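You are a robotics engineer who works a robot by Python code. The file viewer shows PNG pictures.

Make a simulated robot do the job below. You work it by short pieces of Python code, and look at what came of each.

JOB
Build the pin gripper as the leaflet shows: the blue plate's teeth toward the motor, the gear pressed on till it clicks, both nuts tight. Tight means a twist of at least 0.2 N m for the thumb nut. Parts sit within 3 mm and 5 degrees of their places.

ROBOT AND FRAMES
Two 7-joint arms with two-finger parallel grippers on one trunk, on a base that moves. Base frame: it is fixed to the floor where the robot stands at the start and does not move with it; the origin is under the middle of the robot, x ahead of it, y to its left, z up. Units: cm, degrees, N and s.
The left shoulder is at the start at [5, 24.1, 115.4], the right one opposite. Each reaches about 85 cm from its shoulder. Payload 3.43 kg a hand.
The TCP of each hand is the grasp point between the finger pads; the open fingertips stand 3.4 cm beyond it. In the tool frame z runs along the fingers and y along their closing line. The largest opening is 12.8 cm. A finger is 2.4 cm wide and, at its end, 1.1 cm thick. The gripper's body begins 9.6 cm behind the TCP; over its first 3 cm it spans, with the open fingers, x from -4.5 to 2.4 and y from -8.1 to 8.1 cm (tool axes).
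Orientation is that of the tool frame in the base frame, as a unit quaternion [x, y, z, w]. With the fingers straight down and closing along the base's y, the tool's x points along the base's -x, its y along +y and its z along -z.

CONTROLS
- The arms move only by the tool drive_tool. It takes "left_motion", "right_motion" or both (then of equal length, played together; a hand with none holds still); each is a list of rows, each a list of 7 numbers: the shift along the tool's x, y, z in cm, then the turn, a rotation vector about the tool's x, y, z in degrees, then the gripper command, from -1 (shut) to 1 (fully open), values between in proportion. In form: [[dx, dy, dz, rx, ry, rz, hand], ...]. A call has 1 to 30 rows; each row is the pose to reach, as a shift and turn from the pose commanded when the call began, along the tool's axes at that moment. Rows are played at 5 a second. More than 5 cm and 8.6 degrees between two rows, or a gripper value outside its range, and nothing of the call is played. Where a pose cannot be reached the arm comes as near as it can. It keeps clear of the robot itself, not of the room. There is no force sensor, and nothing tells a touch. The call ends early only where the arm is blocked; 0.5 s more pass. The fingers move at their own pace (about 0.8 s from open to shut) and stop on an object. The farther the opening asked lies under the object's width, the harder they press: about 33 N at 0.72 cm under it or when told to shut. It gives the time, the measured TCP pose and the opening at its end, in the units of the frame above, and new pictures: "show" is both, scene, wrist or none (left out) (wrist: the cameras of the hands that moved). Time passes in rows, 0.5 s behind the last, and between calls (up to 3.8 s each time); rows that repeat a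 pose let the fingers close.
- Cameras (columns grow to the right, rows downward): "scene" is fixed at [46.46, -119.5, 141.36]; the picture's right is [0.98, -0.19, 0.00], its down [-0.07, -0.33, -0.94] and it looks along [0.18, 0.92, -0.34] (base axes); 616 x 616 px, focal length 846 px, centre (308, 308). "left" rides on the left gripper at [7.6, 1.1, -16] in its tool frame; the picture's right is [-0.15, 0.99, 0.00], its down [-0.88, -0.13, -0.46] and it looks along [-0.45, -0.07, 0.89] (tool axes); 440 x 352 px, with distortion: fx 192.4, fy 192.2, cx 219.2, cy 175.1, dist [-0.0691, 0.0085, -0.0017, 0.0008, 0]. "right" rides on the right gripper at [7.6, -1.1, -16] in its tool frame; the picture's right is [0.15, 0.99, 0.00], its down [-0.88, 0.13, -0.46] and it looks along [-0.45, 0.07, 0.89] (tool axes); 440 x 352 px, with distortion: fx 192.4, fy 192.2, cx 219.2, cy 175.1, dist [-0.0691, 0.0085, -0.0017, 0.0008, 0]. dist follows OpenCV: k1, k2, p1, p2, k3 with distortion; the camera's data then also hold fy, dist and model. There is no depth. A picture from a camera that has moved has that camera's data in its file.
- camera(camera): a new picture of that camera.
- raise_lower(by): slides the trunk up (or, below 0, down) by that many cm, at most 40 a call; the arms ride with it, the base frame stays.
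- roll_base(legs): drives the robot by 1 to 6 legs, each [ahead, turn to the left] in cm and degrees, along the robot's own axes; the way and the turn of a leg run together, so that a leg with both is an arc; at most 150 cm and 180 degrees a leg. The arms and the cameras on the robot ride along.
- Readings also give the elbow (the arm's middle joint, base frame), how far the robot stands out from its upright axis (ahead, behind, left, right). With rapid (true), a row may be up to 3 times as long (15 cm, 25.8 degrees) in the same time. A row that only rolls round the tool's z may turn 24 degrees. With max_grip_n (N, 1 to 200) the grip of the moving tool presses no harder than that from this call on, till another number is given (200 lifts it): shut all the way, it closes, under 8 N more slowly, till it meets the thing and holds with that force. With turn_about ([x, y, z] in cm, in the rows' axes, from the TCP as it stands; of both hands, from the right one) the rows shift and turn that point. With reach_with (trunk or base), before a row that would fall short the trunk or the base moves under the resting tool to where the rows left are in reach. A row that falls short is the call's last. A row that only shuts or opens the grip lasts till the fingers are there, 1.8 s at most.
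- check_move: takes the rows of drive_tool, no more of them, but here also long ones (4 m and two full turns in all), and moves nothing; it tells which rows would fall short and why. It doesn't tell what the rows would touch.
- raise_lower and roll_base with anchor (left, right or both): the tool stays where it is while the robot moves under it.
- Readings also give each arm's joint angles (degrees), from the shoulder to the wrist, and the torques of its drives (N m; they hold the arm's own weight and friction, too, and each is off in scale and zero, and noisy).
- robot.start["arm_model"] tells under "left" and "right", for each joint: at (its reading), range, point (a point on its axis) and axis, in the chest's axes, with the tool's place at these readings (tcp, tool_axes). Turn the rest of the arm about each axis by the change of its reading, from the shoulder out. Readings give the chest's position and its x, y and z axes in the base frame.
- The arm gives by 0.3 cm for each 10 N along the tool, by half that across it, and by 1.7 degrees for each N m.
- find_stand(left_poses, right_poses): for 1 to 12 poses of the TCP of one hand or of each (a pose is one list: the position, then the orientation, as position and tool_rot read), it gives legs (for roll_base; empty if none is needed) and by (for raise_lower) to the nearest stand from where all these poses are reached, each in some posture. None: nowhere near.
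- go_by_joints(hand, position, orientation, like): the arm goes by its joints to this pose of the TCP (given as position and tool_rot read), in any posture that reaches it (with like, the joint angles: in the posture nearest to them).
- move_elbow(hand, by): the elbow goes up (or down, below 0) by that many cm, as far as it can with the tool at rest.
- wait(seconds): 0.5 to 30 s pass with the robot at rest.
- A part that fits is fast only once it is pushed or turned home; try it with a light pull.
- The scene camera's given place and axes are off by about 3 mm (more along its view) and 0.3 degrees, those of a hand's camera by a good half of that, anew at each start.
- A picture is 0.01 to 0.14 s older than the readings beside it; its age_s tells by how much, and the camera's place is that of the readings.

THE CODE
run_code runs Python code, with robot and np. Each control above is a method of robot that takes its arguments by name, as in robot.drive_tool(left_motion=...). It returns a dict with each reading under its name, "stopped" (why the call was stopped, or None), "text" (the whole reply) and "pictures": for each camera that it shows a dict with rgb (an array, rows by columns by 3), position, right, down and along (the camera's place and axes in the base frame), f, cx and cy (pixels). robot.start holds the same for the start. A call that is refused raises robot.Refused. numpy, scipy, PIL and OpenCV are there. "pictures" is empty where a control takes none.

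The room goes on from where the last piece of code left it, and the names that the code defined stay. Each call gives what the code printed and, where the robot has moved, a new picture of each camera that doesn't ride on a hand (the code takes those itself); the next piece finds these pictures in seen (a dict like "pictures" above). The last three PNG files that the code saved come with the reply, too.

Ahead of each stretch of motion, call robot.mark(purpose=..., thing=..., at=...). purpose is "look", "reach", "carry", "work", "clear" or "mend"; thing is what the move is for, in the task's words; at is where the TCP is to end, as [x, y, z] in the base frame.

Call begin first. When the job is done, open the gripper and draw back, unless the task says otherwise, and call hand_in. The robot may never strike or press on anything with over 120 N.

Request:
begin()

```text
The code runs in /workdir/runs/start0.
time: 0.0
left_position: [33.38, 16.44, 105.93]
left_tool_rot: [-0.001, 1.0, -0.001, 0.0]
left_gripper_width: 12.77
left_joint angles: [96.0, 43.5, -67.0, 122.9, -70.6, 109.9, -96.1]
left_joint torques: [15.31, -0.92, 5.05, -1.45, -0.01, 0.11, -0.06]
left_elbow: [28.63, 43.99, 118.64]
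right_position: [29.13, -9.52, 115.16]
right_tool_rot: [0.0, 1.0, 0.0, 0.0]
right_gripper_width: 12.81
right_joint angles: [109.9, 26.8, -62.8, 114.0, -56.5, 113.2, -81.3]
right_joint torques: [10.18, 0.11, 4.57, -2.61, 0.0, -0.04, -0.03]
right_elbow: [31.76, -36.36, 125.89]
trunk travel left (down, up): [-32.5, 7.6]
robot x, y, heading: [0.12, 0.15, -0.1]
stands out: [38.0, 28.0, 50.9, 43.2]
chest position: [0.02, 0.01, 115.37]
chest axes: [[1.0, 0.0, 0.0], [0.0, 1.0, 0.0], [0.0, 0.0, 1.0]]
at 0 s; pictures: scene
```

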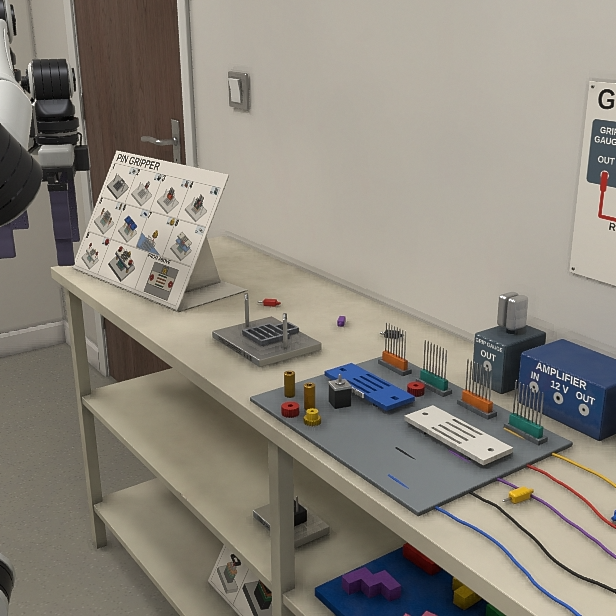

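```python
from PIL import Image
import cv2, json
print(robot.start.keys())
for k,v in robot.start.items():
    if k not in('pictures','text'): print(k,v)
def save(p,name,scale=1,crop=None):
    im=p['rgb'] if isinstance(p,dict) else p
    if crop is not None:
        x0,y0,x1,y1=crop; im=im[y0:y1,x0:x1]
    im=cv2.resize(np.ascontiguousarray(im),None,fx=scale,fy=scale,interpolation=cv2.INTER_CUBIC)
    Image.fromarray(im).save(name)
S0=robot.camera(camera='scene')
print(S0['text'])
S0=S0['pictures']['scene']
L0=robot.camera(camera='left')['pictures']['left']
R0=robot.camera(camera='right')['pictures']['right']
print({k:v for k,v in L0.items() if k!='rgb'})
save(S0,'leaf.png',6,(60,140,240,320))
save(L0,'l.png',2);save(R0,'r.png',2)
```

```text
dict_keys(['stopped', 'text', 'time', 'left_position', 'left_tool_rot', 'left_gripper_width', 'left_joint angles', 'left_joint torques', 'left_elbow', 'right_position', 'right_tool_rot', 'right_gripper_width', 'right_joint angles', 'right_joint torques', 'right_elbow', 'trunk travel left (down, up)', 'robot x, y, heading', 'stands out', 'chest position', 'chest axes', 'pictures', 'arm_model'])
stopped None
time 0.0
left_position [33.38, 16.44, 105.93]
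left_tool_rot [-0.001, 1.0, -0.001, 0.0]
left_gripper_width 12.77
left_joint angles [96.0, 43.5, -67.0, 122.9, -70.6, 109.9, -96.1]
left_joint torques [15.31, -0.92, 5.05, -1.45, -0.01, 0.11, -0.06]
left_elbow [28.63, 43.99, 118.64]
right_position [29.13, -9.52, 115.16]
right_tool_rot [0.0, 1.0, 0.0, 0.0]
right_gripper_width 12.81
right_joint angles [109.9, 26.8, -62.8, 114.0, -56.5, 113.2, -81.3]
right_joint torques [10.18, 0.11, 4.57, -2.61, 0.0, -0.04, -0.03]
right_elbow [31.76, -36.36, 125.89]
trunk travel left (down, up) [-32.5, 7.6]
robot x, y, heading [0.12, 0.15, -0.1]
stands out [38.0, 28.0, 50.9, 43.2]
chest position [0.02, 0.01, 115.37]
chest axes [[1.0, 0.0, 0.0], [0.0, 1.0, 0.0], [0.0, 0.0, 1.0]]
arm_model {'left': {'at': [96.02, 43.48, -66.97, 122.94, -70.64, 109.87, -96.12], 'range': [[-66.0, 170.0], [-23.0, 147.0], [-147.0, 147.0], [2.0, 144.0], [-164.0, 164.0], [-115.0, 115.0], [-172.0, 172.0]], 'point': [[5.0, 17.68, 0.0], [5.0, 24.12, 0.0], [11.71, 30.51, 0.71], [28.55, 44.11, 3.27], [31.38, 35.56, 7.16], [33.45, 16.5, 14.12], [33.45, 16.49, 8.62]], 'axis': [[0.0, -1.0, 0.0], [-0.1048, 0.0, 0.9945], [-0.7217, -0.688, -0.0761], [0.3641, -0.2838, -0.887], [-0.1017, 0.9346, -0.3408], [0.9941, 0.1081, -0.0003], [0.0001, 0.0009, 1.0]], 'slides': [False, False, False, False, False, False, False], 'tcp': [33.45, 16.48, -9.48], 'tool_axes': [[-1.0, -0.0015, 0.0002], [-0.0015, 1.0, -0.0009], [-0.0001, -0.0009, -1.0]]}, 'right': {'at': [109.86, 26.79, -62.78, 114.02, -56.5, 113.19, -81.28], 'range': [[-66.0, 170.0], [-23.0, 147.0], [-147.0, 147.0], [2.0, 144.0], [-164.0, 164.0], [-115.0, 115.0], [-172.0, 172.0]], 'point': [[5.0, -17.67, 0.0], [5.0, -24.11, 0.0], [12.81, -28.31, 2.82], [31.47, -36.5, 10.53], [31.85, -27.96, 15.33], [29.01, -9.42, 23.37], [29.01,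 -9.42, 17.87]], 'axis': [[0.0, -1.0, 0.0], [0.3397, 0.0, -0.9405], [0.8396, -0.4507, 0.3032], [-0.496, -0.4083, 0.7663], [-0.1393, 0.9085, 0.394], [-0.9885, -0.1514, -0.0003], [0.0002, 0.0002, -1.0]], 'slides': [False, False, False, False, False, False, False], 'tcp': [29.01, -9.42, -0.23], 'tool_axes': [[-1.0, 0.0002, -0.0002], [0.0002, 1.0, 0.0002], [0.0002, 0.0002, -1.0]]}}
taken
{'position': array([ 25.84,  17.55, 121.68]), 'right': array([ 0.1433,  0.9896, -0.0013]), 'down': array([ 0.8807, -0.1269,  0.4563]), 'along': array([ 0.4515, -0.0666, -0.8898]), 'f': 192.4, 'cx': 219.2, 'cy': 175.1, 'fy': 192.2, 'dist': array([-0.0691,  0.0085, -0.0017,  0.0008,  0.    ]), 'model': 'radial', 'age_s': 0.086}
at 0 s; pictures: leaf.png, l.png, r.png
```

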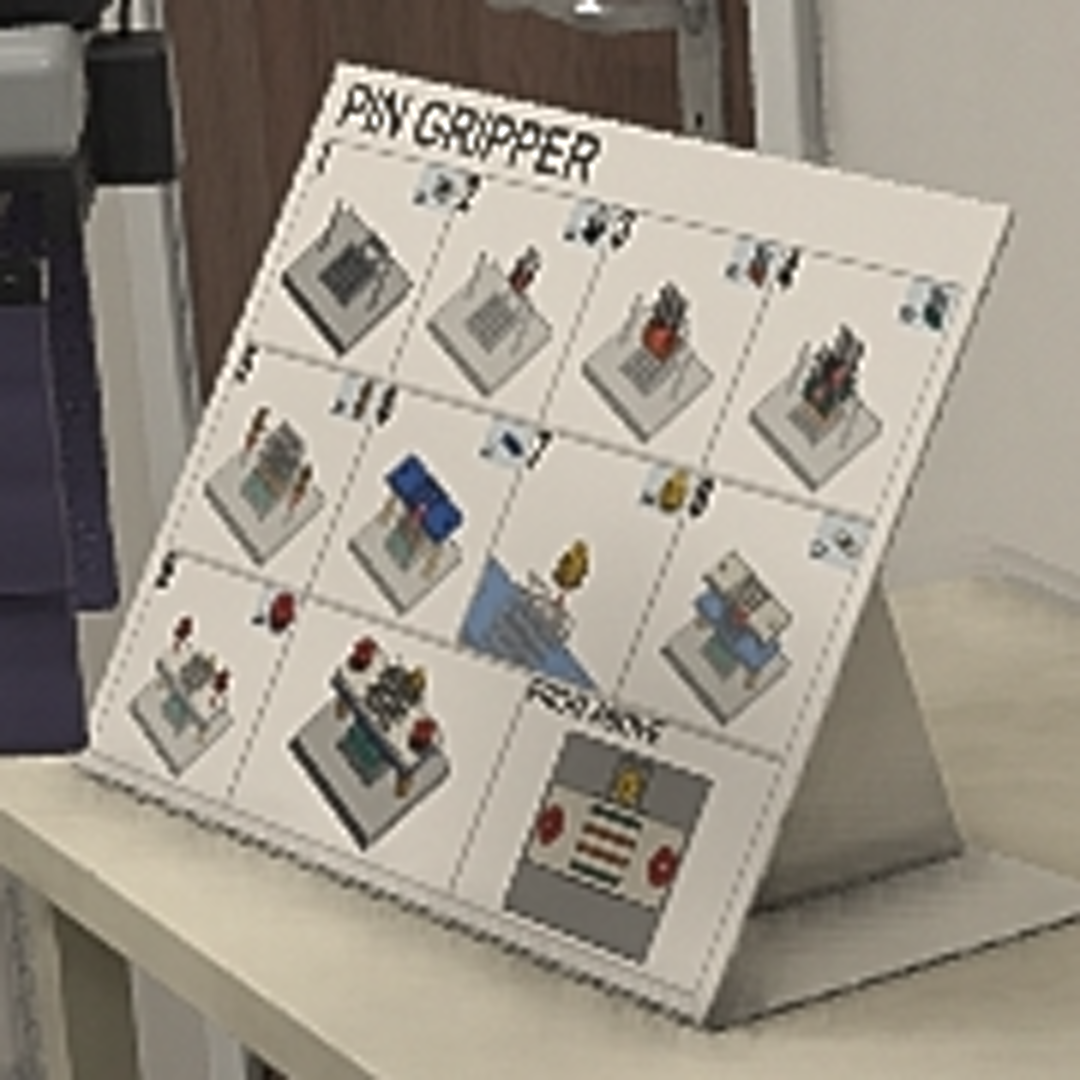

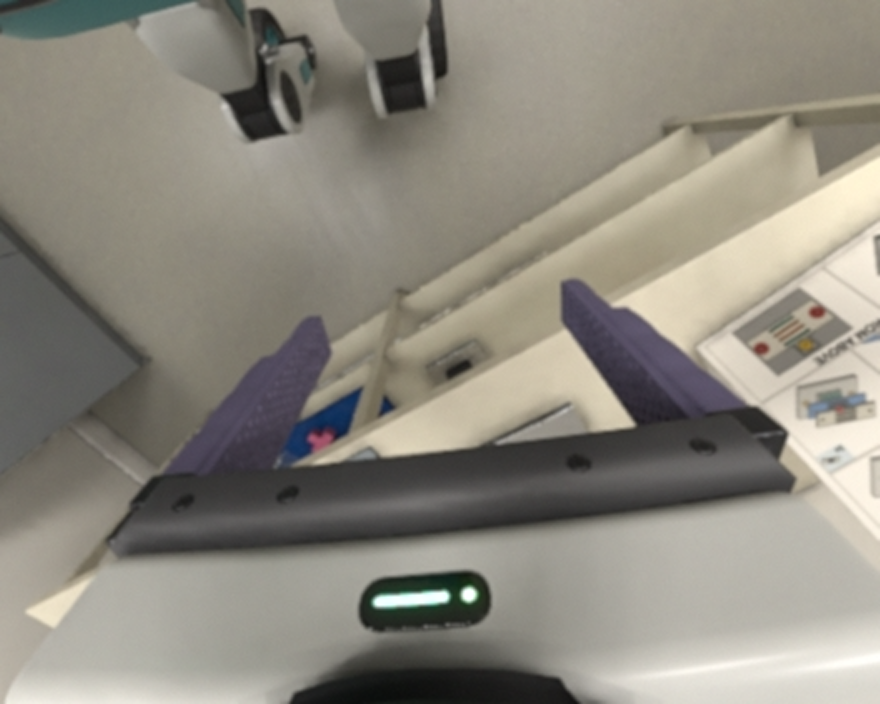

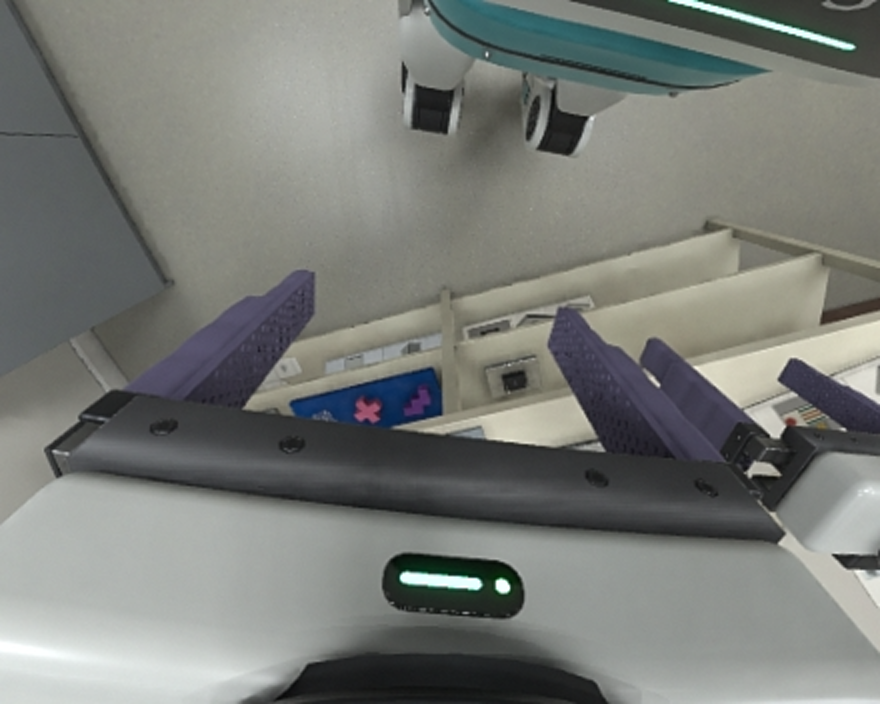

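```python
print({k:v for k,v in S0.items() if k!='rgb'})
save(S0,'a.png',8,(200,270,340,390))
save(S0,'b.png',7,(260,310,440,450))
save(S0,'c.png',6,(380,330,580,520))
```

```text
{'position': array([  46.46, -119.5 ,  141.36]), 'right': array([ 0.9812, -0.193 ,  0.    ]), 'down': array([-0.0654, -0.3326, -0.9408]), 'along': array([ 0.1815,  0.9231, -0.339 ]), 'f': 846.2, 'cx': 308.0, 'cy': 308.0, 'age_s': 0.084}
at 0 s; pictures: a.png, b.png, c.png
```

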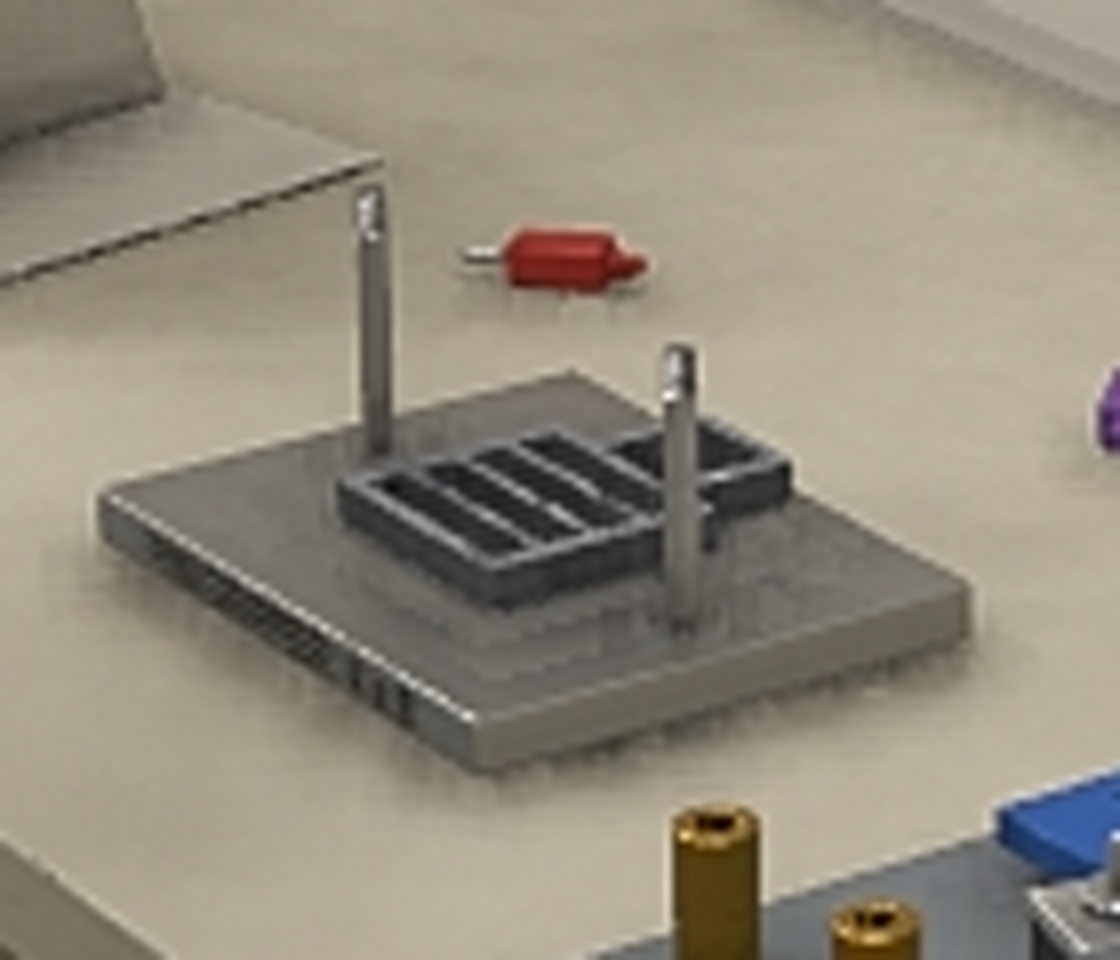

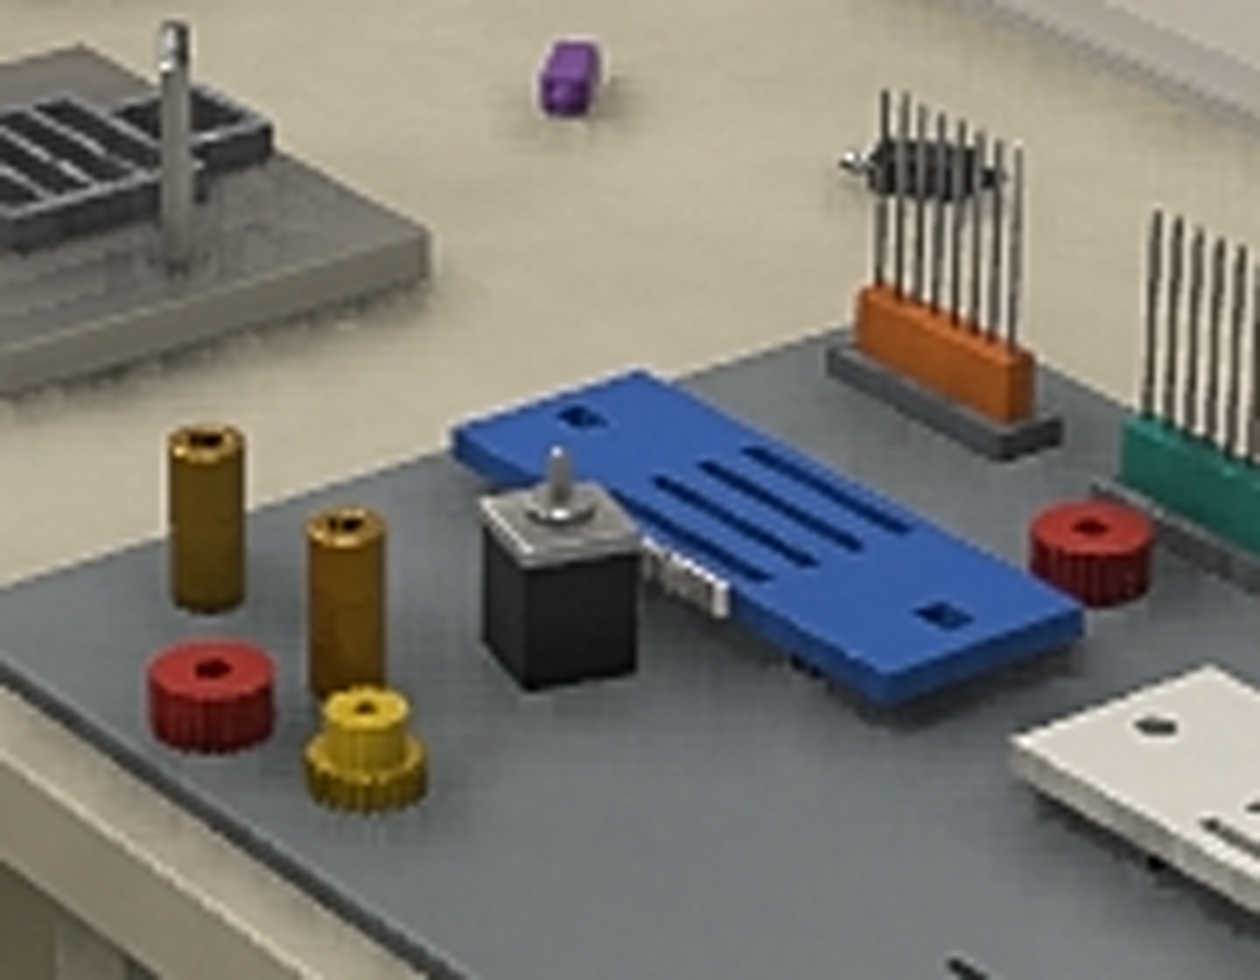

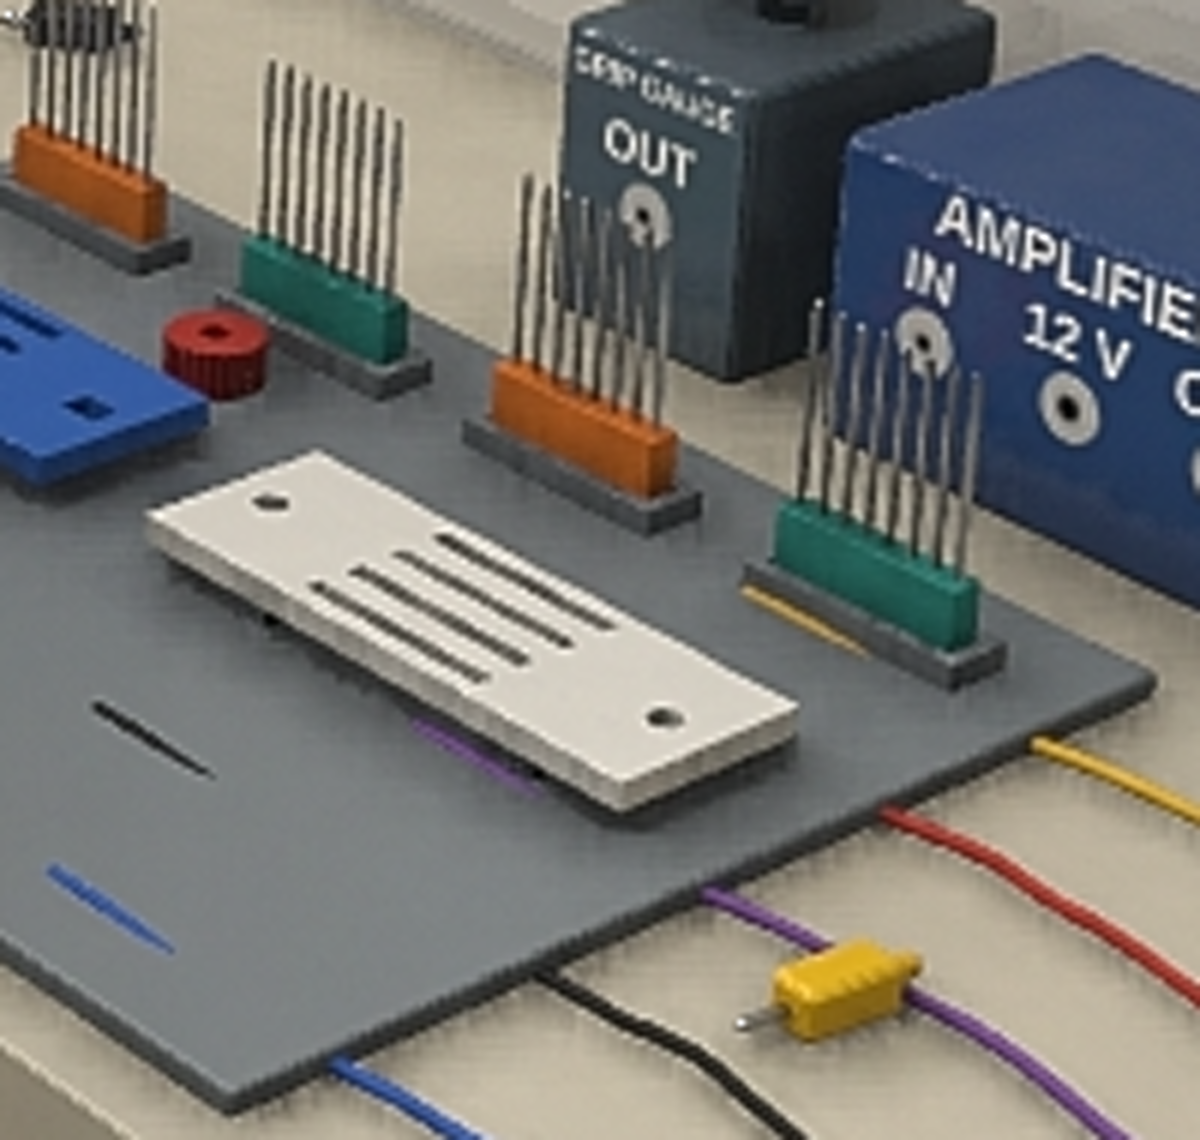

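```python
from scipy.spatial.transform import Rotation as Rot
from scipy.optimize import least_squares
np.set_printoptions(precision=3,suppress=True,linewidth=160)
def Kof(p):
    return np.array([[p['f'],0,p['cx']],[0,p.get('fy',p['f']),p['cy']],[0,0,1.]]), np.array(p.get('dist',np.zeros(5)),float)
def Rof(p):
    M=np.array([p['right'],p['down'],p['along']],float)
    u,s,vt=np.linalg.svd(M); return u@vt
def ray(p,uv):
    K,d=Kof(p)
    uv=np.array(uv,float).reshape(-1,1,2)
    n=cv2.undistortPointsIter(uv,K,d,None,None,(cv2.TERM_CRITERIA_COUNT|cv2.TERM_CRITERIA_EPS,50,1e-9)).reshape(-1,2)
    v=np.c_[n,np.ones(len(n))]@Rof(p)
    v/=np.linalg.norm(v,axis=1)[:,None]
    return v
def proj(p,X):
    K,d=Kof(p)
    X=np.array(X,float).reshape(-1,3)
    Xc=(X-p['position'])@Rof(p).T
    x=Xc[:,0]/Xc[:,2];y=Xc[:,1]/Xc[:,2];r2=x*x+y*y
    k=1+d[0]*r2+d[1]*r2*r2+d[4]*r2**3
    xd=x*k+2*d[2]*x*y+d[3]*(r2+2*x*x); yd=y*k+d[2]*(r2+2*y*y)+2*d[3]*x*y
    return np.c_[K[0,0]*xd+K[0,2],K[1,1]*yd+K[1,2]]
def onz(p,uv,z):
    v=ray(p,uv); o=np.array(p['position'])
    t=(z-o[2])/v[:,2]
    return o+v*t[:,None]
def tri(obs):
    A=np.zeros((3,3));b=np.zeros(3)
    for p,uv in obs:
        v=ray(p,uv)[0];M=np.eye(3)-np.outer(v,v);A+=M;b+=M@p['position']
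    X=np.linalg.solve(A,b)
    return X,[proj(p,X)[0]-uv for p,uv in obs]
def zoom(p,name,crop,scale,pts=None,grid=True,lines=None,gamma=1.0):
    x0,y0,x1,y1=crop
    im=(p['rgb'] if isinstance(p,dict) else p)[y0:y1,x0:x1]
    if gamma!=1: im=(255*(im/255.)**gamma).astype(np.uint8)
    im=cv2.resize(np.ascontiguousarray(im),None,fx=scale,fy=scale,interpolation=cv2.INTER_CUBIC)
    f=lambda u,v:(int(round((u-x0+0.5)*scale-0.5)),int(round((v-y0+0.5)*scale-0.5)))
    if grid:
        st=10 if scale>=5 else 20
        for u in range((x0//st+1)*st,x1,st):
            a=f(u,y0)[0]; cv2.line(im,(a,0),(a,8),(255,255,0),1); cv2.putText(im,str(u),(a-12,20),0,0.38,(255,0,255),1)
        for v in range((y0//st+1)*st,y1,st):
            a=f(x0,v)[1]; cv2.line(im,(0,a),(8,a),(255,255,0),1); cv2.putText(im,str(v),(10,a+4),0,0.38,(255,0,255),1)
    if pts is not None:
        for u,v in np.array(pts).reshape(-1,2):
            cv2.drawMarker(im,f(u,v),(0,255,0),cv2.MARKER_CROSS,9,1)
    if lines is not None:
        for L in lines:
            cv2.polylines(im,[np.array([f(u,v) for u,v in L],np.int32)],False,(0,255,0),1,cv2.LINE_AA)
    Image.fromarray(im).save(name)
def px(crop,scale,x,y): return np.array([crop[0]+(x+0.5)/scale-0.5,crop[1]+(y+0.5)/scale-0.5])
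zoom(L0,'a.png',(220,120,440,260),6)
zoom(R0,'b.png',(200,140,440,260),5)
zoom(S0,'c.png',(40,220,300,440),5)
```

```text
at 0 s; pictures: a.png, b.png, c.png
```

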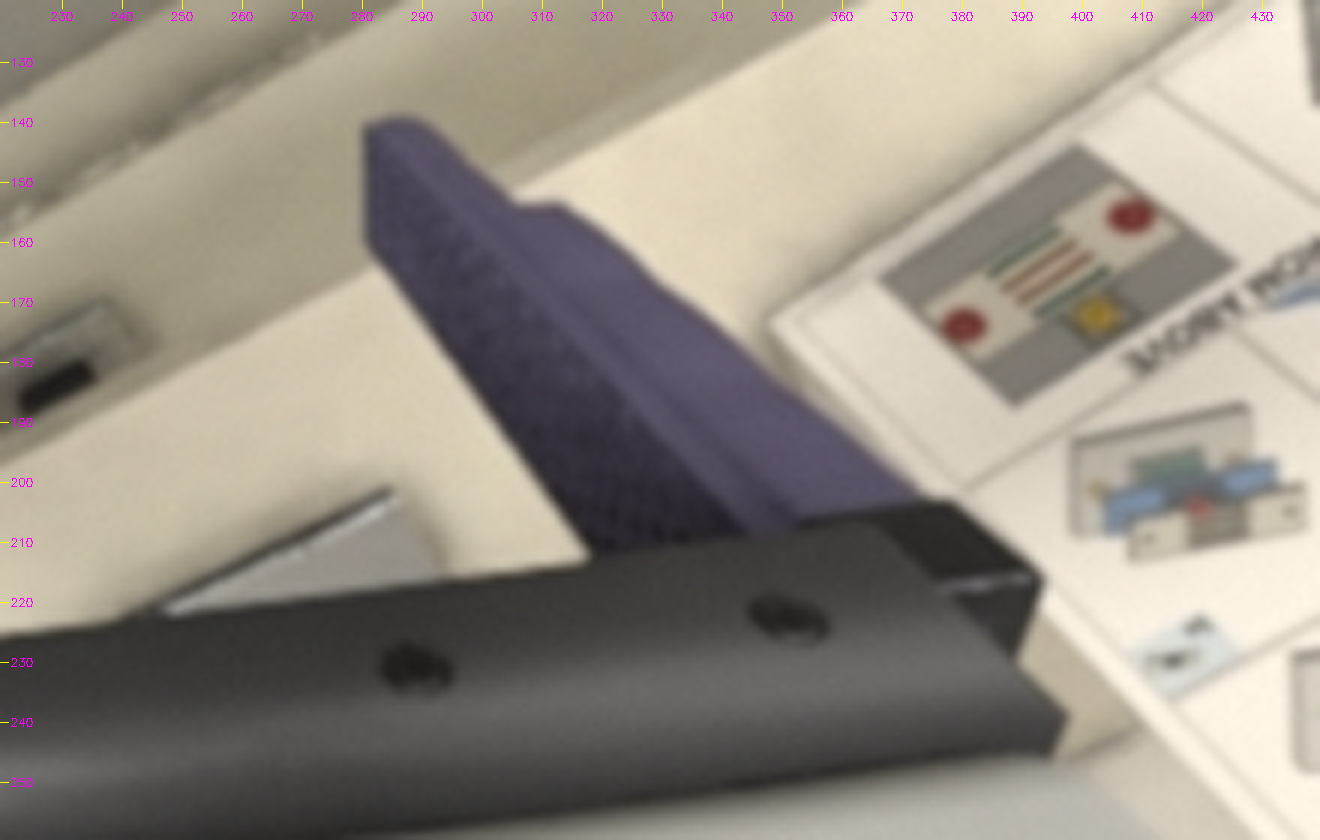

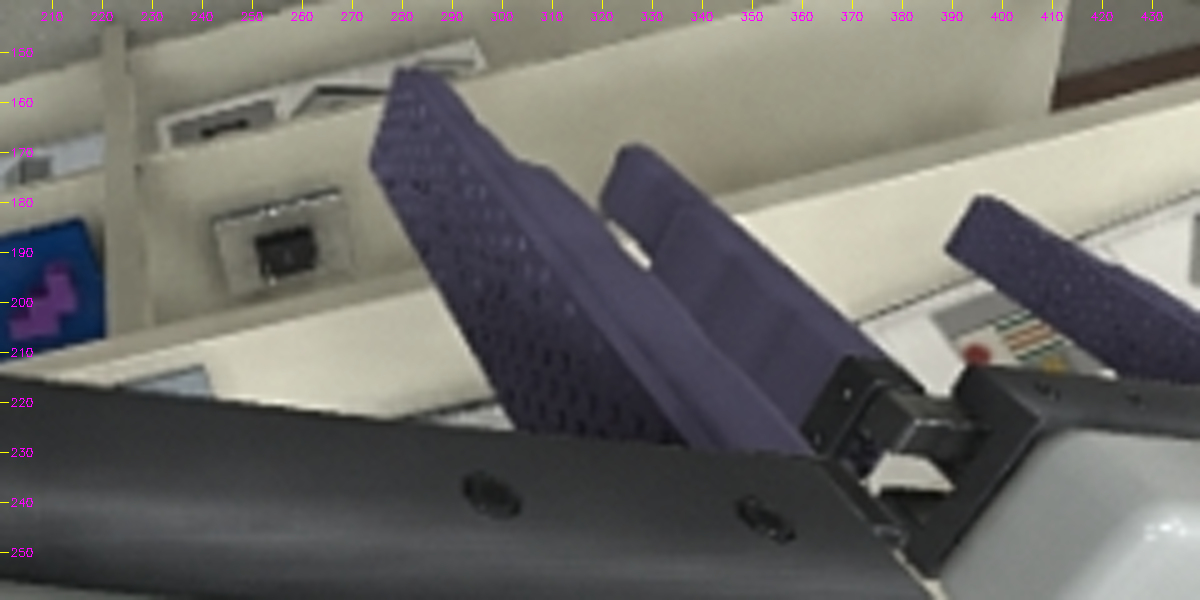

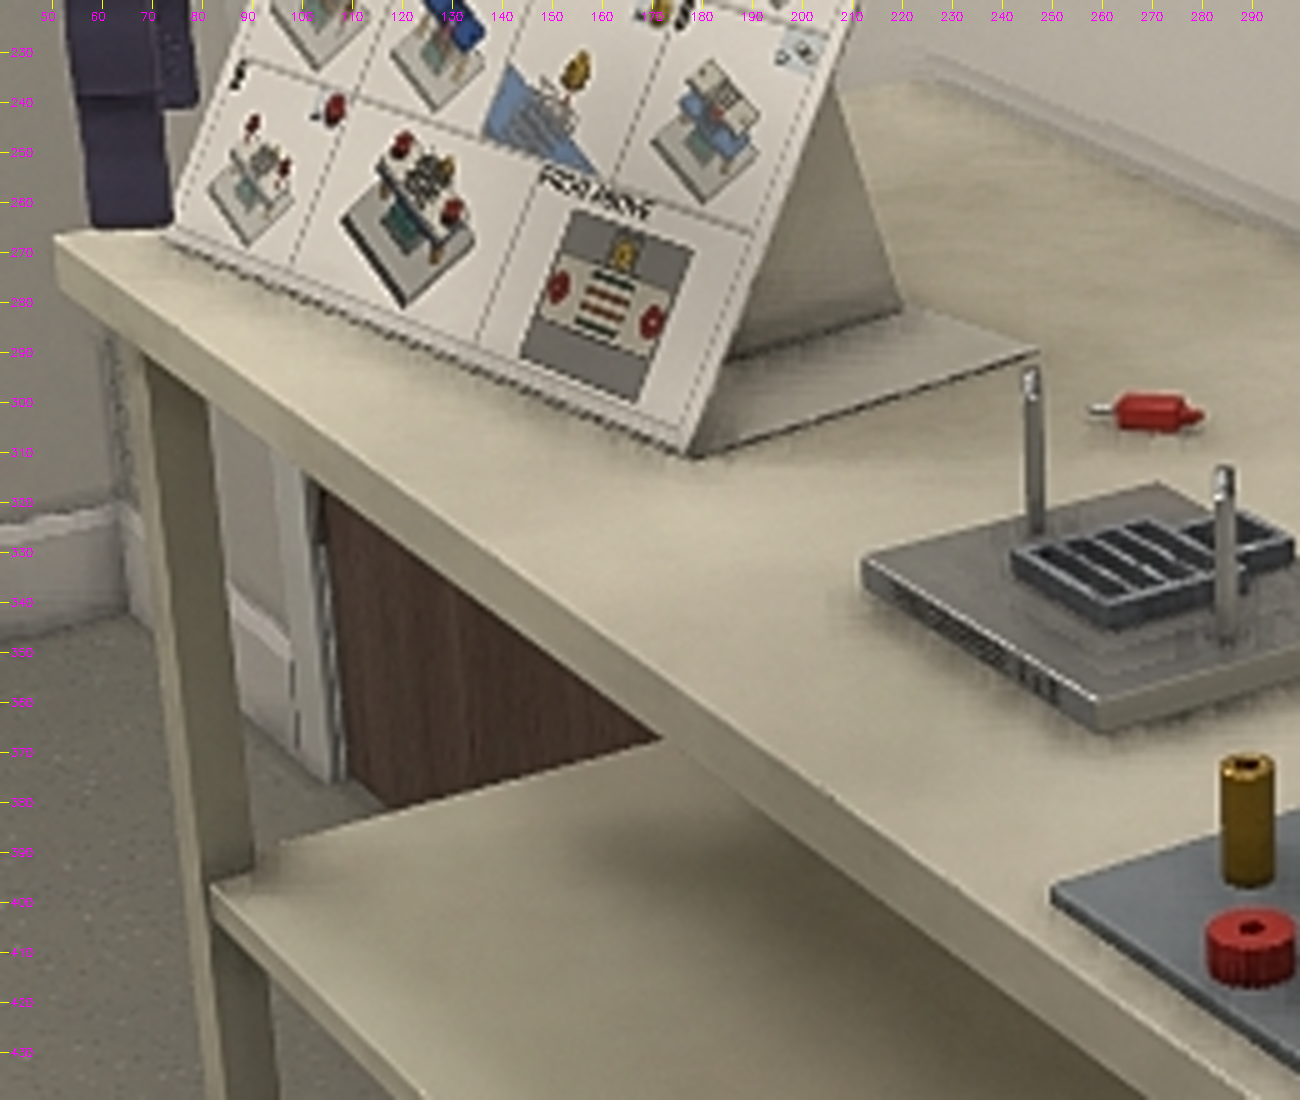

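```python
cL=(220,120,440,260); cR=(200,140,440,260); cS=(40,220,300,440)
print('leaf corner',tri([(L0,px(cL,6,768,320)),(S0,px(cS,5,685,452))]))
print('leaf nut',tri([(L0,px(cL,6,965,326)),(S0,px(cS,5,653,322)),(R0,px(cR,5,977,354))]))
print('base corner',tri([(L0,px(cL,6,396,497)),(S0,px(cS,5,863,558))]))
print('mat corner',tri([(R0,px(cR,5,207,366)),(S0,px(cS,5,1051,891))]))
```

```text
leaf corner (array([50.868, 45.477, 81.711]), [array([1.357, 3.096]), array([-2.914,  2.663])])
leaf nut (array([49.793, 50.524, 85.343]), [array([0.564, 2.399]), array([-3.777,  4.492]), array([1.271, 2.077])])
base corner (array([56.819, 30.266, 82.379]), [array([1.233, 3.217]), array([-3.209,  3.204])])
mat corner (array([60.371,  2.636, 81.268]), [array([0.315, 2.579]), array([-3.678,  3.778])])
at 0 s; pictures: none, as the robot has not moved
```

```python
def ortho(p,z,xr,yr,res,name=None,frame=None,gamma=1):
    # top view: picture up = +x (of frame), picture right = -y
    xs=np.arange(xr[1],xr[0],-res); ys=np.arange(yr[1],yr[0],-res)
    X,Y=np.meshgrid(xs,ys,indexing='ij')
    P=np.c_[X.ravel(),Y.ravel(),np.full(X.size,z)]
    if frame is not None:
        o,a=frame; c,s=np.cos(np.radians(a)),np.sin(np.radians(a))
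        P=np.c_[o[0]+c*P[:,0]-s*P[:,1],o[1]+s*P[:,0]+c*P[:,1],P[:,2]]
    uv=proj(p,P).astype(np.float32)
    im=cv2.remap(p['rgb'],uv[:,0].reshape(X.shape),uv[:,1].reshape(X.shape),cv2.INTER_CUBIC)
    if gamma!=1: im=(255*(im/255.)**gamma).astype(np.uint8)
    if name:
        im2=im.copy()
        st=5 if (xr[1]-xr[0])>25 else 1
        for x in np.arange(np.ceil(xr[0]/st)*st,xr[1],st):
            r=int(round((xr[1]-x)/res)); cv2.line(im2,(0,r),(10,r),(255,255,0),1); cv2.putText(im2,'%g'%x,(12,r+4),0,0.4,(255,0,255),1)
        for y in np.arange(np.ceil(yr[0]/st)*st,yr[1],st):
            c=int(round((yr[1]-y)/res)); cv2.line(im2,(c,0),(c,10),(255,255,0),1); cv2.putText(im2,'%g'%y,(c-8,22),0,0.4,(255,0,255),1)
        Image.fromarray(im2).save(name)
    return im
ortho(S0,81,(30,120),(-60,90),0.12,'a.png')
cA=(200,270,340,390);cB=(260,310,440,450);cC=(380,330,580,520)
for n,uv,z in [('base c1',px(cA,8,100,497),82.2),('base c2',px(cA,8,478,720),82.2),('base c3',px(cA,8,972,585),82.2),('base c4',px(cA,8,572,372),82.2),
 ('post1',px(cA,8,376,450),82.2),('post2',px(cA,8,683,625),82.2),
 ('sp1',px(cB,7,207,598),81.4),('sp2',px(cB,7,346,685),81.4),('nut1',px(cB,7,212,728),81.4),('gear',px(cB,7,366,785),81.4),('motor',px(cB,7,560,655),81.4),('nut2',px(cB,7,1092,580),81.4),
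 ('tableedge',(51,267),81),('tableedge',(500,616),81)]:
    print(n,onz(S0,uv,z)[0])
```

```text
base c1 [57.547 32.023 82.2  ]
base c2 [64.537 16.93  82.2  ]
base c3 [76.859 22.543 82.2  ]
base c4 [69.938 38.345 82.2  ]
post1 [64.42  33.865 82.2  ]
post2 [69.89 21.45 82.2 ]
sp1 [67.508  3.419 81.4  ]
sp2 [69.804 -1.615 81.4  ]
nut1 [66.476 -3.123 81.4  ]
gear [69.292 -6.446 81.4  ]
motor [74.877 -1.065 81.4  ]
nut2 [87.982  0.377 81.4  ]
tableedge [23.152 85.778 81.   ]
tableedge [ 80.152 -52.333  81.   ]
at 0 s; pictures: a.png
```

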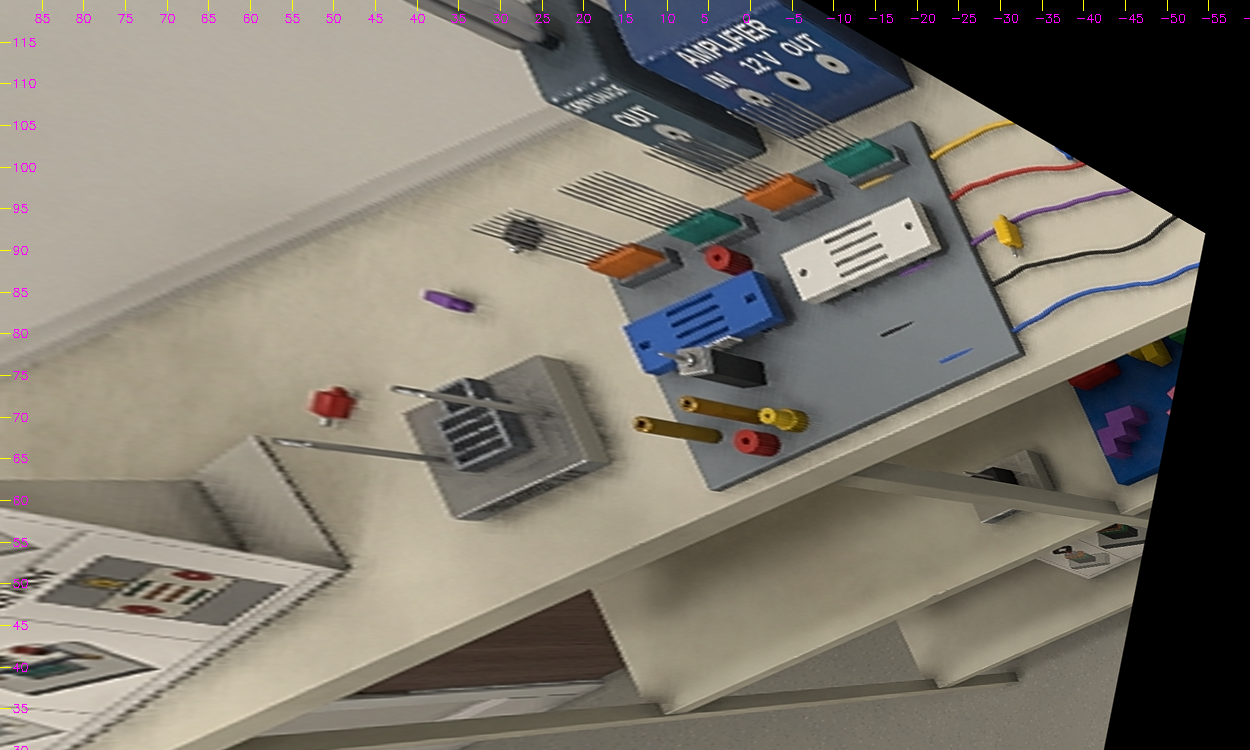

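```python
zoom(L0,'a.png',(0,0,300,120),4); zoom(R0,'b.png',(140,0,440,120),4)
print('casters',onz(L0,[(134,69),(201,57)],4),onz(R0,[(216,66),(280,77)],4))
print('leg',onz(L0,[(200,146),(334,62)],0),onz(R0,[(223,145),(355,110)],0))
TH=22.4
def T2B(u,v,z=None):
    c,s=np.cos(np.radians(TH)),np.sin(np.radians(TH))
    return np.array([c*u-s*v,s*u+c*v]+([] if z is None else [z]))
def B2T(p):
    p=np.array(p,float); c,s=np.cos(np.radians(TH)),np.sin(np.radians(TH))
    q=p.copy(); q[...,0]=c*p[...,0]+s*p[...,1]; q[...,1]=-s*p[...,0]+c*p[...,1]; return q
print(B2T(onz(L0,[(200,146),(334,62)],0)),B2T(onz(R0,[(223,145),(355,110)],0)))
bl=onz(S0,[(73,267),(177,310)],81.2);print('leaflet bottom',B2T(bl))
d=bl[0]-bl[1];print(np.linalg.norm(d));d/=np.linalg.norm(d)
for uv,b in [((116.5,151),bl[0]),((228,174),bl[1])]:
    v=ray(S0,uv)[0];t=((b-S0['position'])@d)/(v@d);print('top',B2T(S0['position']+t*v))
ortho(S0,81.4,(50,100),(-65,15),0.07,'c.png',frame=((0,0),TH))
```

```text
casters [[ 13.925 -28.322   4.   ]
 [ 14.171   9.249   4.   ]] [[ 15.431 -13.254   4.   ]
 [ 15.364  25.412   4.   ]]
leg [[64.365 -1.016 -0.   ]
 [25.785 82.912  0.   ]] [[63.853 -1.454  0.   ]
 [25.847 82.782  0.   ]]
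[[ 59.121 -25.466  -0.   ]
 [ 55.435  66.83    0.   ]] [[ 58.481 -25.677   0.   ]
 [ 55.442  66.686   0.   ]]
leaflet bottom [[58.349 66.881 81.2  ]
 [66.199 25.049 81.2  ]]
42.56136479745265
top [ 72.61   69.557 107.549]
top [ 80.671  27.765 107.735]
at 0 s; pictures: a.png, b.png, c.png
```

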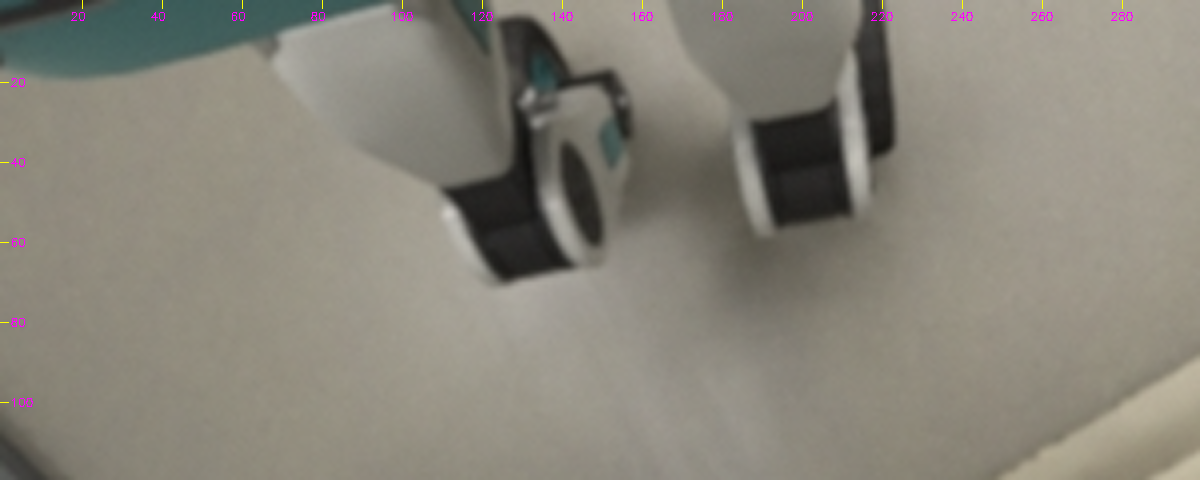

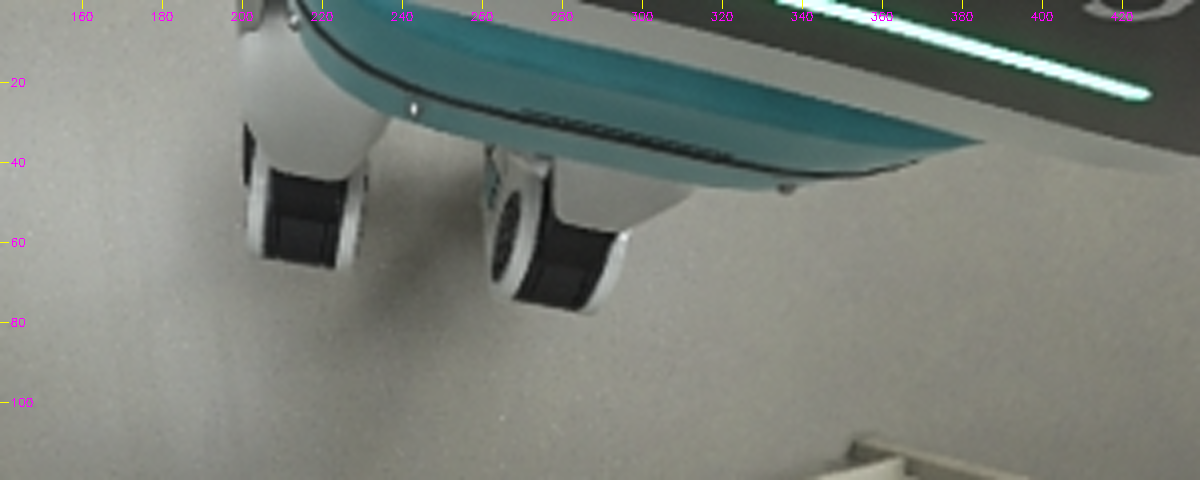

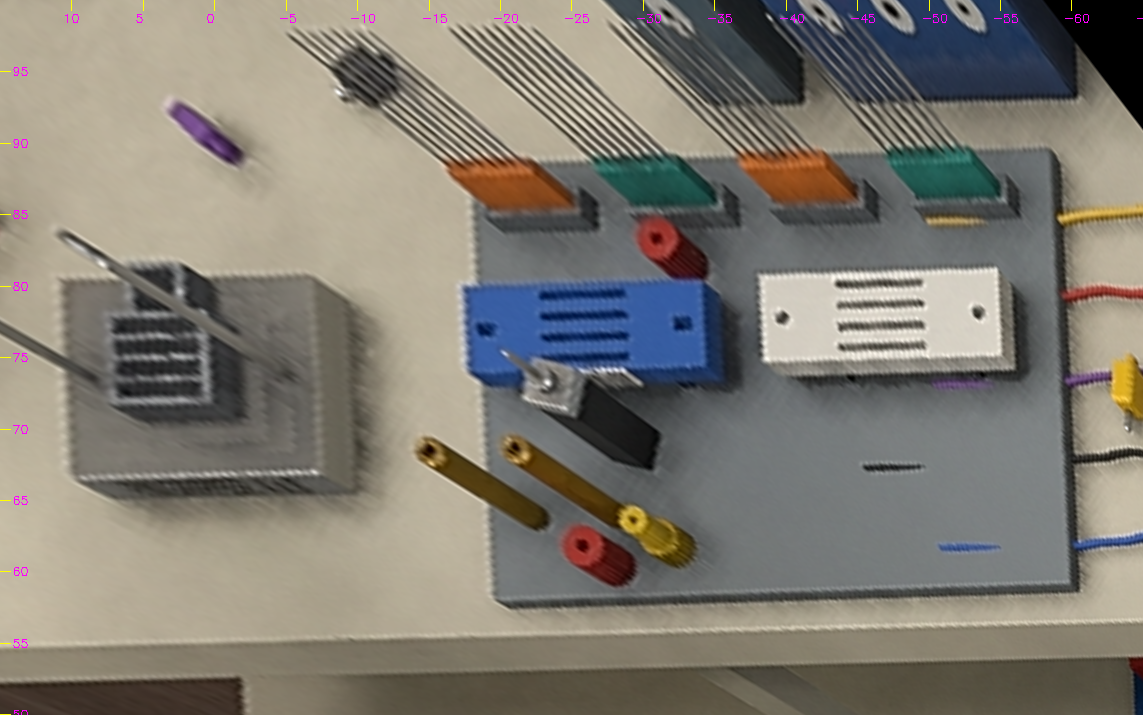

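```python
print(tri([(L0,(134,69)),(R0,(216,66))]),tri([(L0,(201,57)),(R0,(280,77))]))
TH=24.0
AM=robot.start['arm_model']
def fk(hand,q):
    m=AM[hand]; R=np.eye(3); t=np.zeros(3); pts=[]
    for i in range(7):
        a=np.array(m['axis'][i]);a=a/np.linalg.norm(a);p=np.array(m['point'][i])
        pts.append(R@p+t)
        Ri=Rot.from_rotvec(a*np.radians(q[i]-m['at'][i])).as_matrix()
        t=R@(p-Ri@p)+t; R=R@Ri
    return R@np.array(m['tcp'])+t, R@np.array(m['tool_axes']).T, np.array(pts)
def Rdown(yaw):  # yaw in base frame; 0 = start orientation
    return Rot.from_euler('z',yaw,degrees=True)*Rot.from_quat([0,1,0,0])
def ik(hand,p,R,q0=None):
    m=AM[hand]; rg=np.array(m['range']); q0=np.array(m['at'] if q0 is None else q0)
    def f(q):
        a,b,_=fk(hand,q)
        return np.r_[a-p,Rot.from_matrix(b.T@R).as_rotvec()*30,(q-q0)*0.002]
    s=least_squares(f,np.clip(q0,rg[:,0]+2,rg[:,1]-2),bounds=(rg[:,0]+1,rg[:,1]-1))
    return s.x,np.linalg.norm(s.fun[:6])
keys={'postL':(72.7,4.8,90,0),'postL hi':(72.7,4.8,100,0),'postR':(72.6,-8.8,90,0),'motorplace':(77.5,-2,88,0),'row4':(84.2,-54.5,86,0),'row4hi':(84.2,-54.5,100,0),'row1':(85,-24.5,86,0),'nut1':(59.5,-29.8,85,0),'gear':(60.6,-34,85,0),'gearhi':(60.6,-34,100,0),
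 'blue+90':(73,-30,85,90),'blue-90':(73,-30,85,-90),'bp+90':(72.6,-2,92,90),'bp-90':(72.6,-2,92,-90),'white90':(74,-51,85,90),'white-90':(74,-51,85,-90)}
for st in [(31,-14,24),(31,-12,35)]:
    print(st)
    o=T2B(st[0],st[1],115.37); Rz=Rot.from_euler('z',st[2],degrees=True)
    for k,(u,v,z,yw) in keys.items():
        p=Rz.inv().apply(T2B(u,v,z)-o); R=(Rz.inv()*Rdown(TH+yw)).as_matrix()
        q,e=ik('right',p,R); print('  ',k,q.round(0),round(e,2),fk('right',q)[2][3].round(0))
print(robot.find_stand(right_poses=[list(T2B(u,v,z))+list(Rdown(TH+yw).as_quat()) for (u,v,z,yw) in list(keys.values())[:12]]))
```

```text
(array([ 17.725, -12.385,  44.778]), [array([-0.17 , -1.016]), array([-0.234,  0.888])]) (array([18.121, 12.524, 49.374]), [array([-0.074, -1.903]), array([-0.606,  1.48 ])])
(31, -14, 24)
   postL [  87.  -22.  -90.   55.  -93.   89. -103.] 0.51 [ 33. -11.  -1.]
   postL hi [ 103.  -22.  -90.   54.  -78.   92. -104.] 0.72 [ 32. -11.   6.]
   postR [ 88.   4. -91.  87. -92.  89. -97.] 0.0 [ 36. -24.  -1.]
   motorplace [  88.  -12.  -95.   59.  -90.   85. -109.] 0.0 [ 35. -16.  -1.]
   row4 [  82.   55.  -88.   74.  -93.   84. -161.] 0.0 [ 24. -48.  -3.]
   row4hi [  95.   54.  -83.   72.  -90.  102. -161.] 0.0 [ 25. -48.   2.]
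   row1 [  84.   21.  -92.   74.  -94.   85. -127.] 0.0 [ 35. -33.  -3.]
   nut1 [  76.   48.  -93.  138. -105.   88.  -90.] 0.0 [ 27. -46.  -5.]
   gear [  76.   58.  -92.  138. -105.   86.  -99.] 0.0 [ 23. -49.  -4.]
   gearhi [ 91.  56. -71. 137. -75. 103. -97.] 0.0 [ 24. -49.   1.]
   blue+90 [ 122.   19. -146.  122.  -95.   39. -171.] 6.47 [ 31. -33.  15.]
   blue-90 [  76.   41.  -86.  110. -101.   89.  -22.] 0.0 [ 29. -43.  -6.]
   bp+90 [  95.   -6.  -95.   87.  -90.   84. -171.] 5.32 [ 36. -19.   3.]
   bp-90 [ 92.  -9. -92.  73. -87.  88.  -8.] 0.0 [ 35. -17.   1.]
   white90 [ 115.   48. -146.  128. -120.   60. -171.] 15.06 [ 25. -46.   8.]
   white-90 [ 78.  69. -87. 104. -96.  83. -55.] 0.0 [ 18. -52.  -3.]
(31, -12, 35)
   postL [ 89.  -3. -92.  74. -90.  88. -91.] 0.0 [ 36. -20.  -1.]
   postL hi [ 99.  -4. -86.  72. -83.  96. -92.] 0.0 [ 35. -20.   5.]
   postR [ 86.  22. -89. 103. -94.  91. -89.] 0.0 [ 34. -34.  -2.]
   motorplace [ 86.   8. -92.  79. -93.  87. -98.] 0.0 [ 36. -27.  -2.]
   row4 [  80.   76.  -88.   83.  -91.   82. -162.] 0.0 [ 14. -54.  -2.]
   row4hi [  94.   75.  -80.   82.  -91.  104. -162.] 0.0 [ 15. -54.   1.]
   row1 [  82.   42.  -89.   90.  -96.   85. -121.] 0.0 [ 29. -43.  -3.]
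   nut1 [  72.   66.  -91.  143. -106.   86.  -91.] 1.93 [ 19. -52.  -4.]
   gear [  74.   78.  -92.  143. -105.   83. -103.] 1.56 [ 13. -54.  -2.]
   gearhi [  97.   77.  -75.  143.  -69.  102. -100.] 1.17 [ 14. -54.   2.]
   blue+90 [ 122.   41. -146.  130. -101.   52. -171.] 5.66 [ 26. -44.  11.]
   blue-90 [  74.   62.  -85.  121. -101.   86.  -20.] 0.0 [ 21. -50.  -4.]
   bp+90 [  93.   10.  -93.   95.  -90.   88. -171.] 2.36 [ 36. -28.   1.]
   bp-90 [ 89.  10. -89.  90. -91.  91.   2.] 0.0 [ 36. -27.  -0.]
   white90 [ 113.   66. -146.  133. -124.   72. -171.] 16.73 [ 18. -52.   4.]
   white-90 [ 80.  90. -93. 111. -95.  78. -58.] 0.0 [  7. -55.  -0.]
{'stopped': None, 'text': 'legs: [[0.0, -18.4], [23.72, 0.0], [0.0, 78.4]]\nby: 0.0', 'legs': [[0.0, -18.4], [23.72, 0.0], [0.0, 78.4]], 'by': 0.0, 'pictures': {}}
at 0 s; pictures: scene
```

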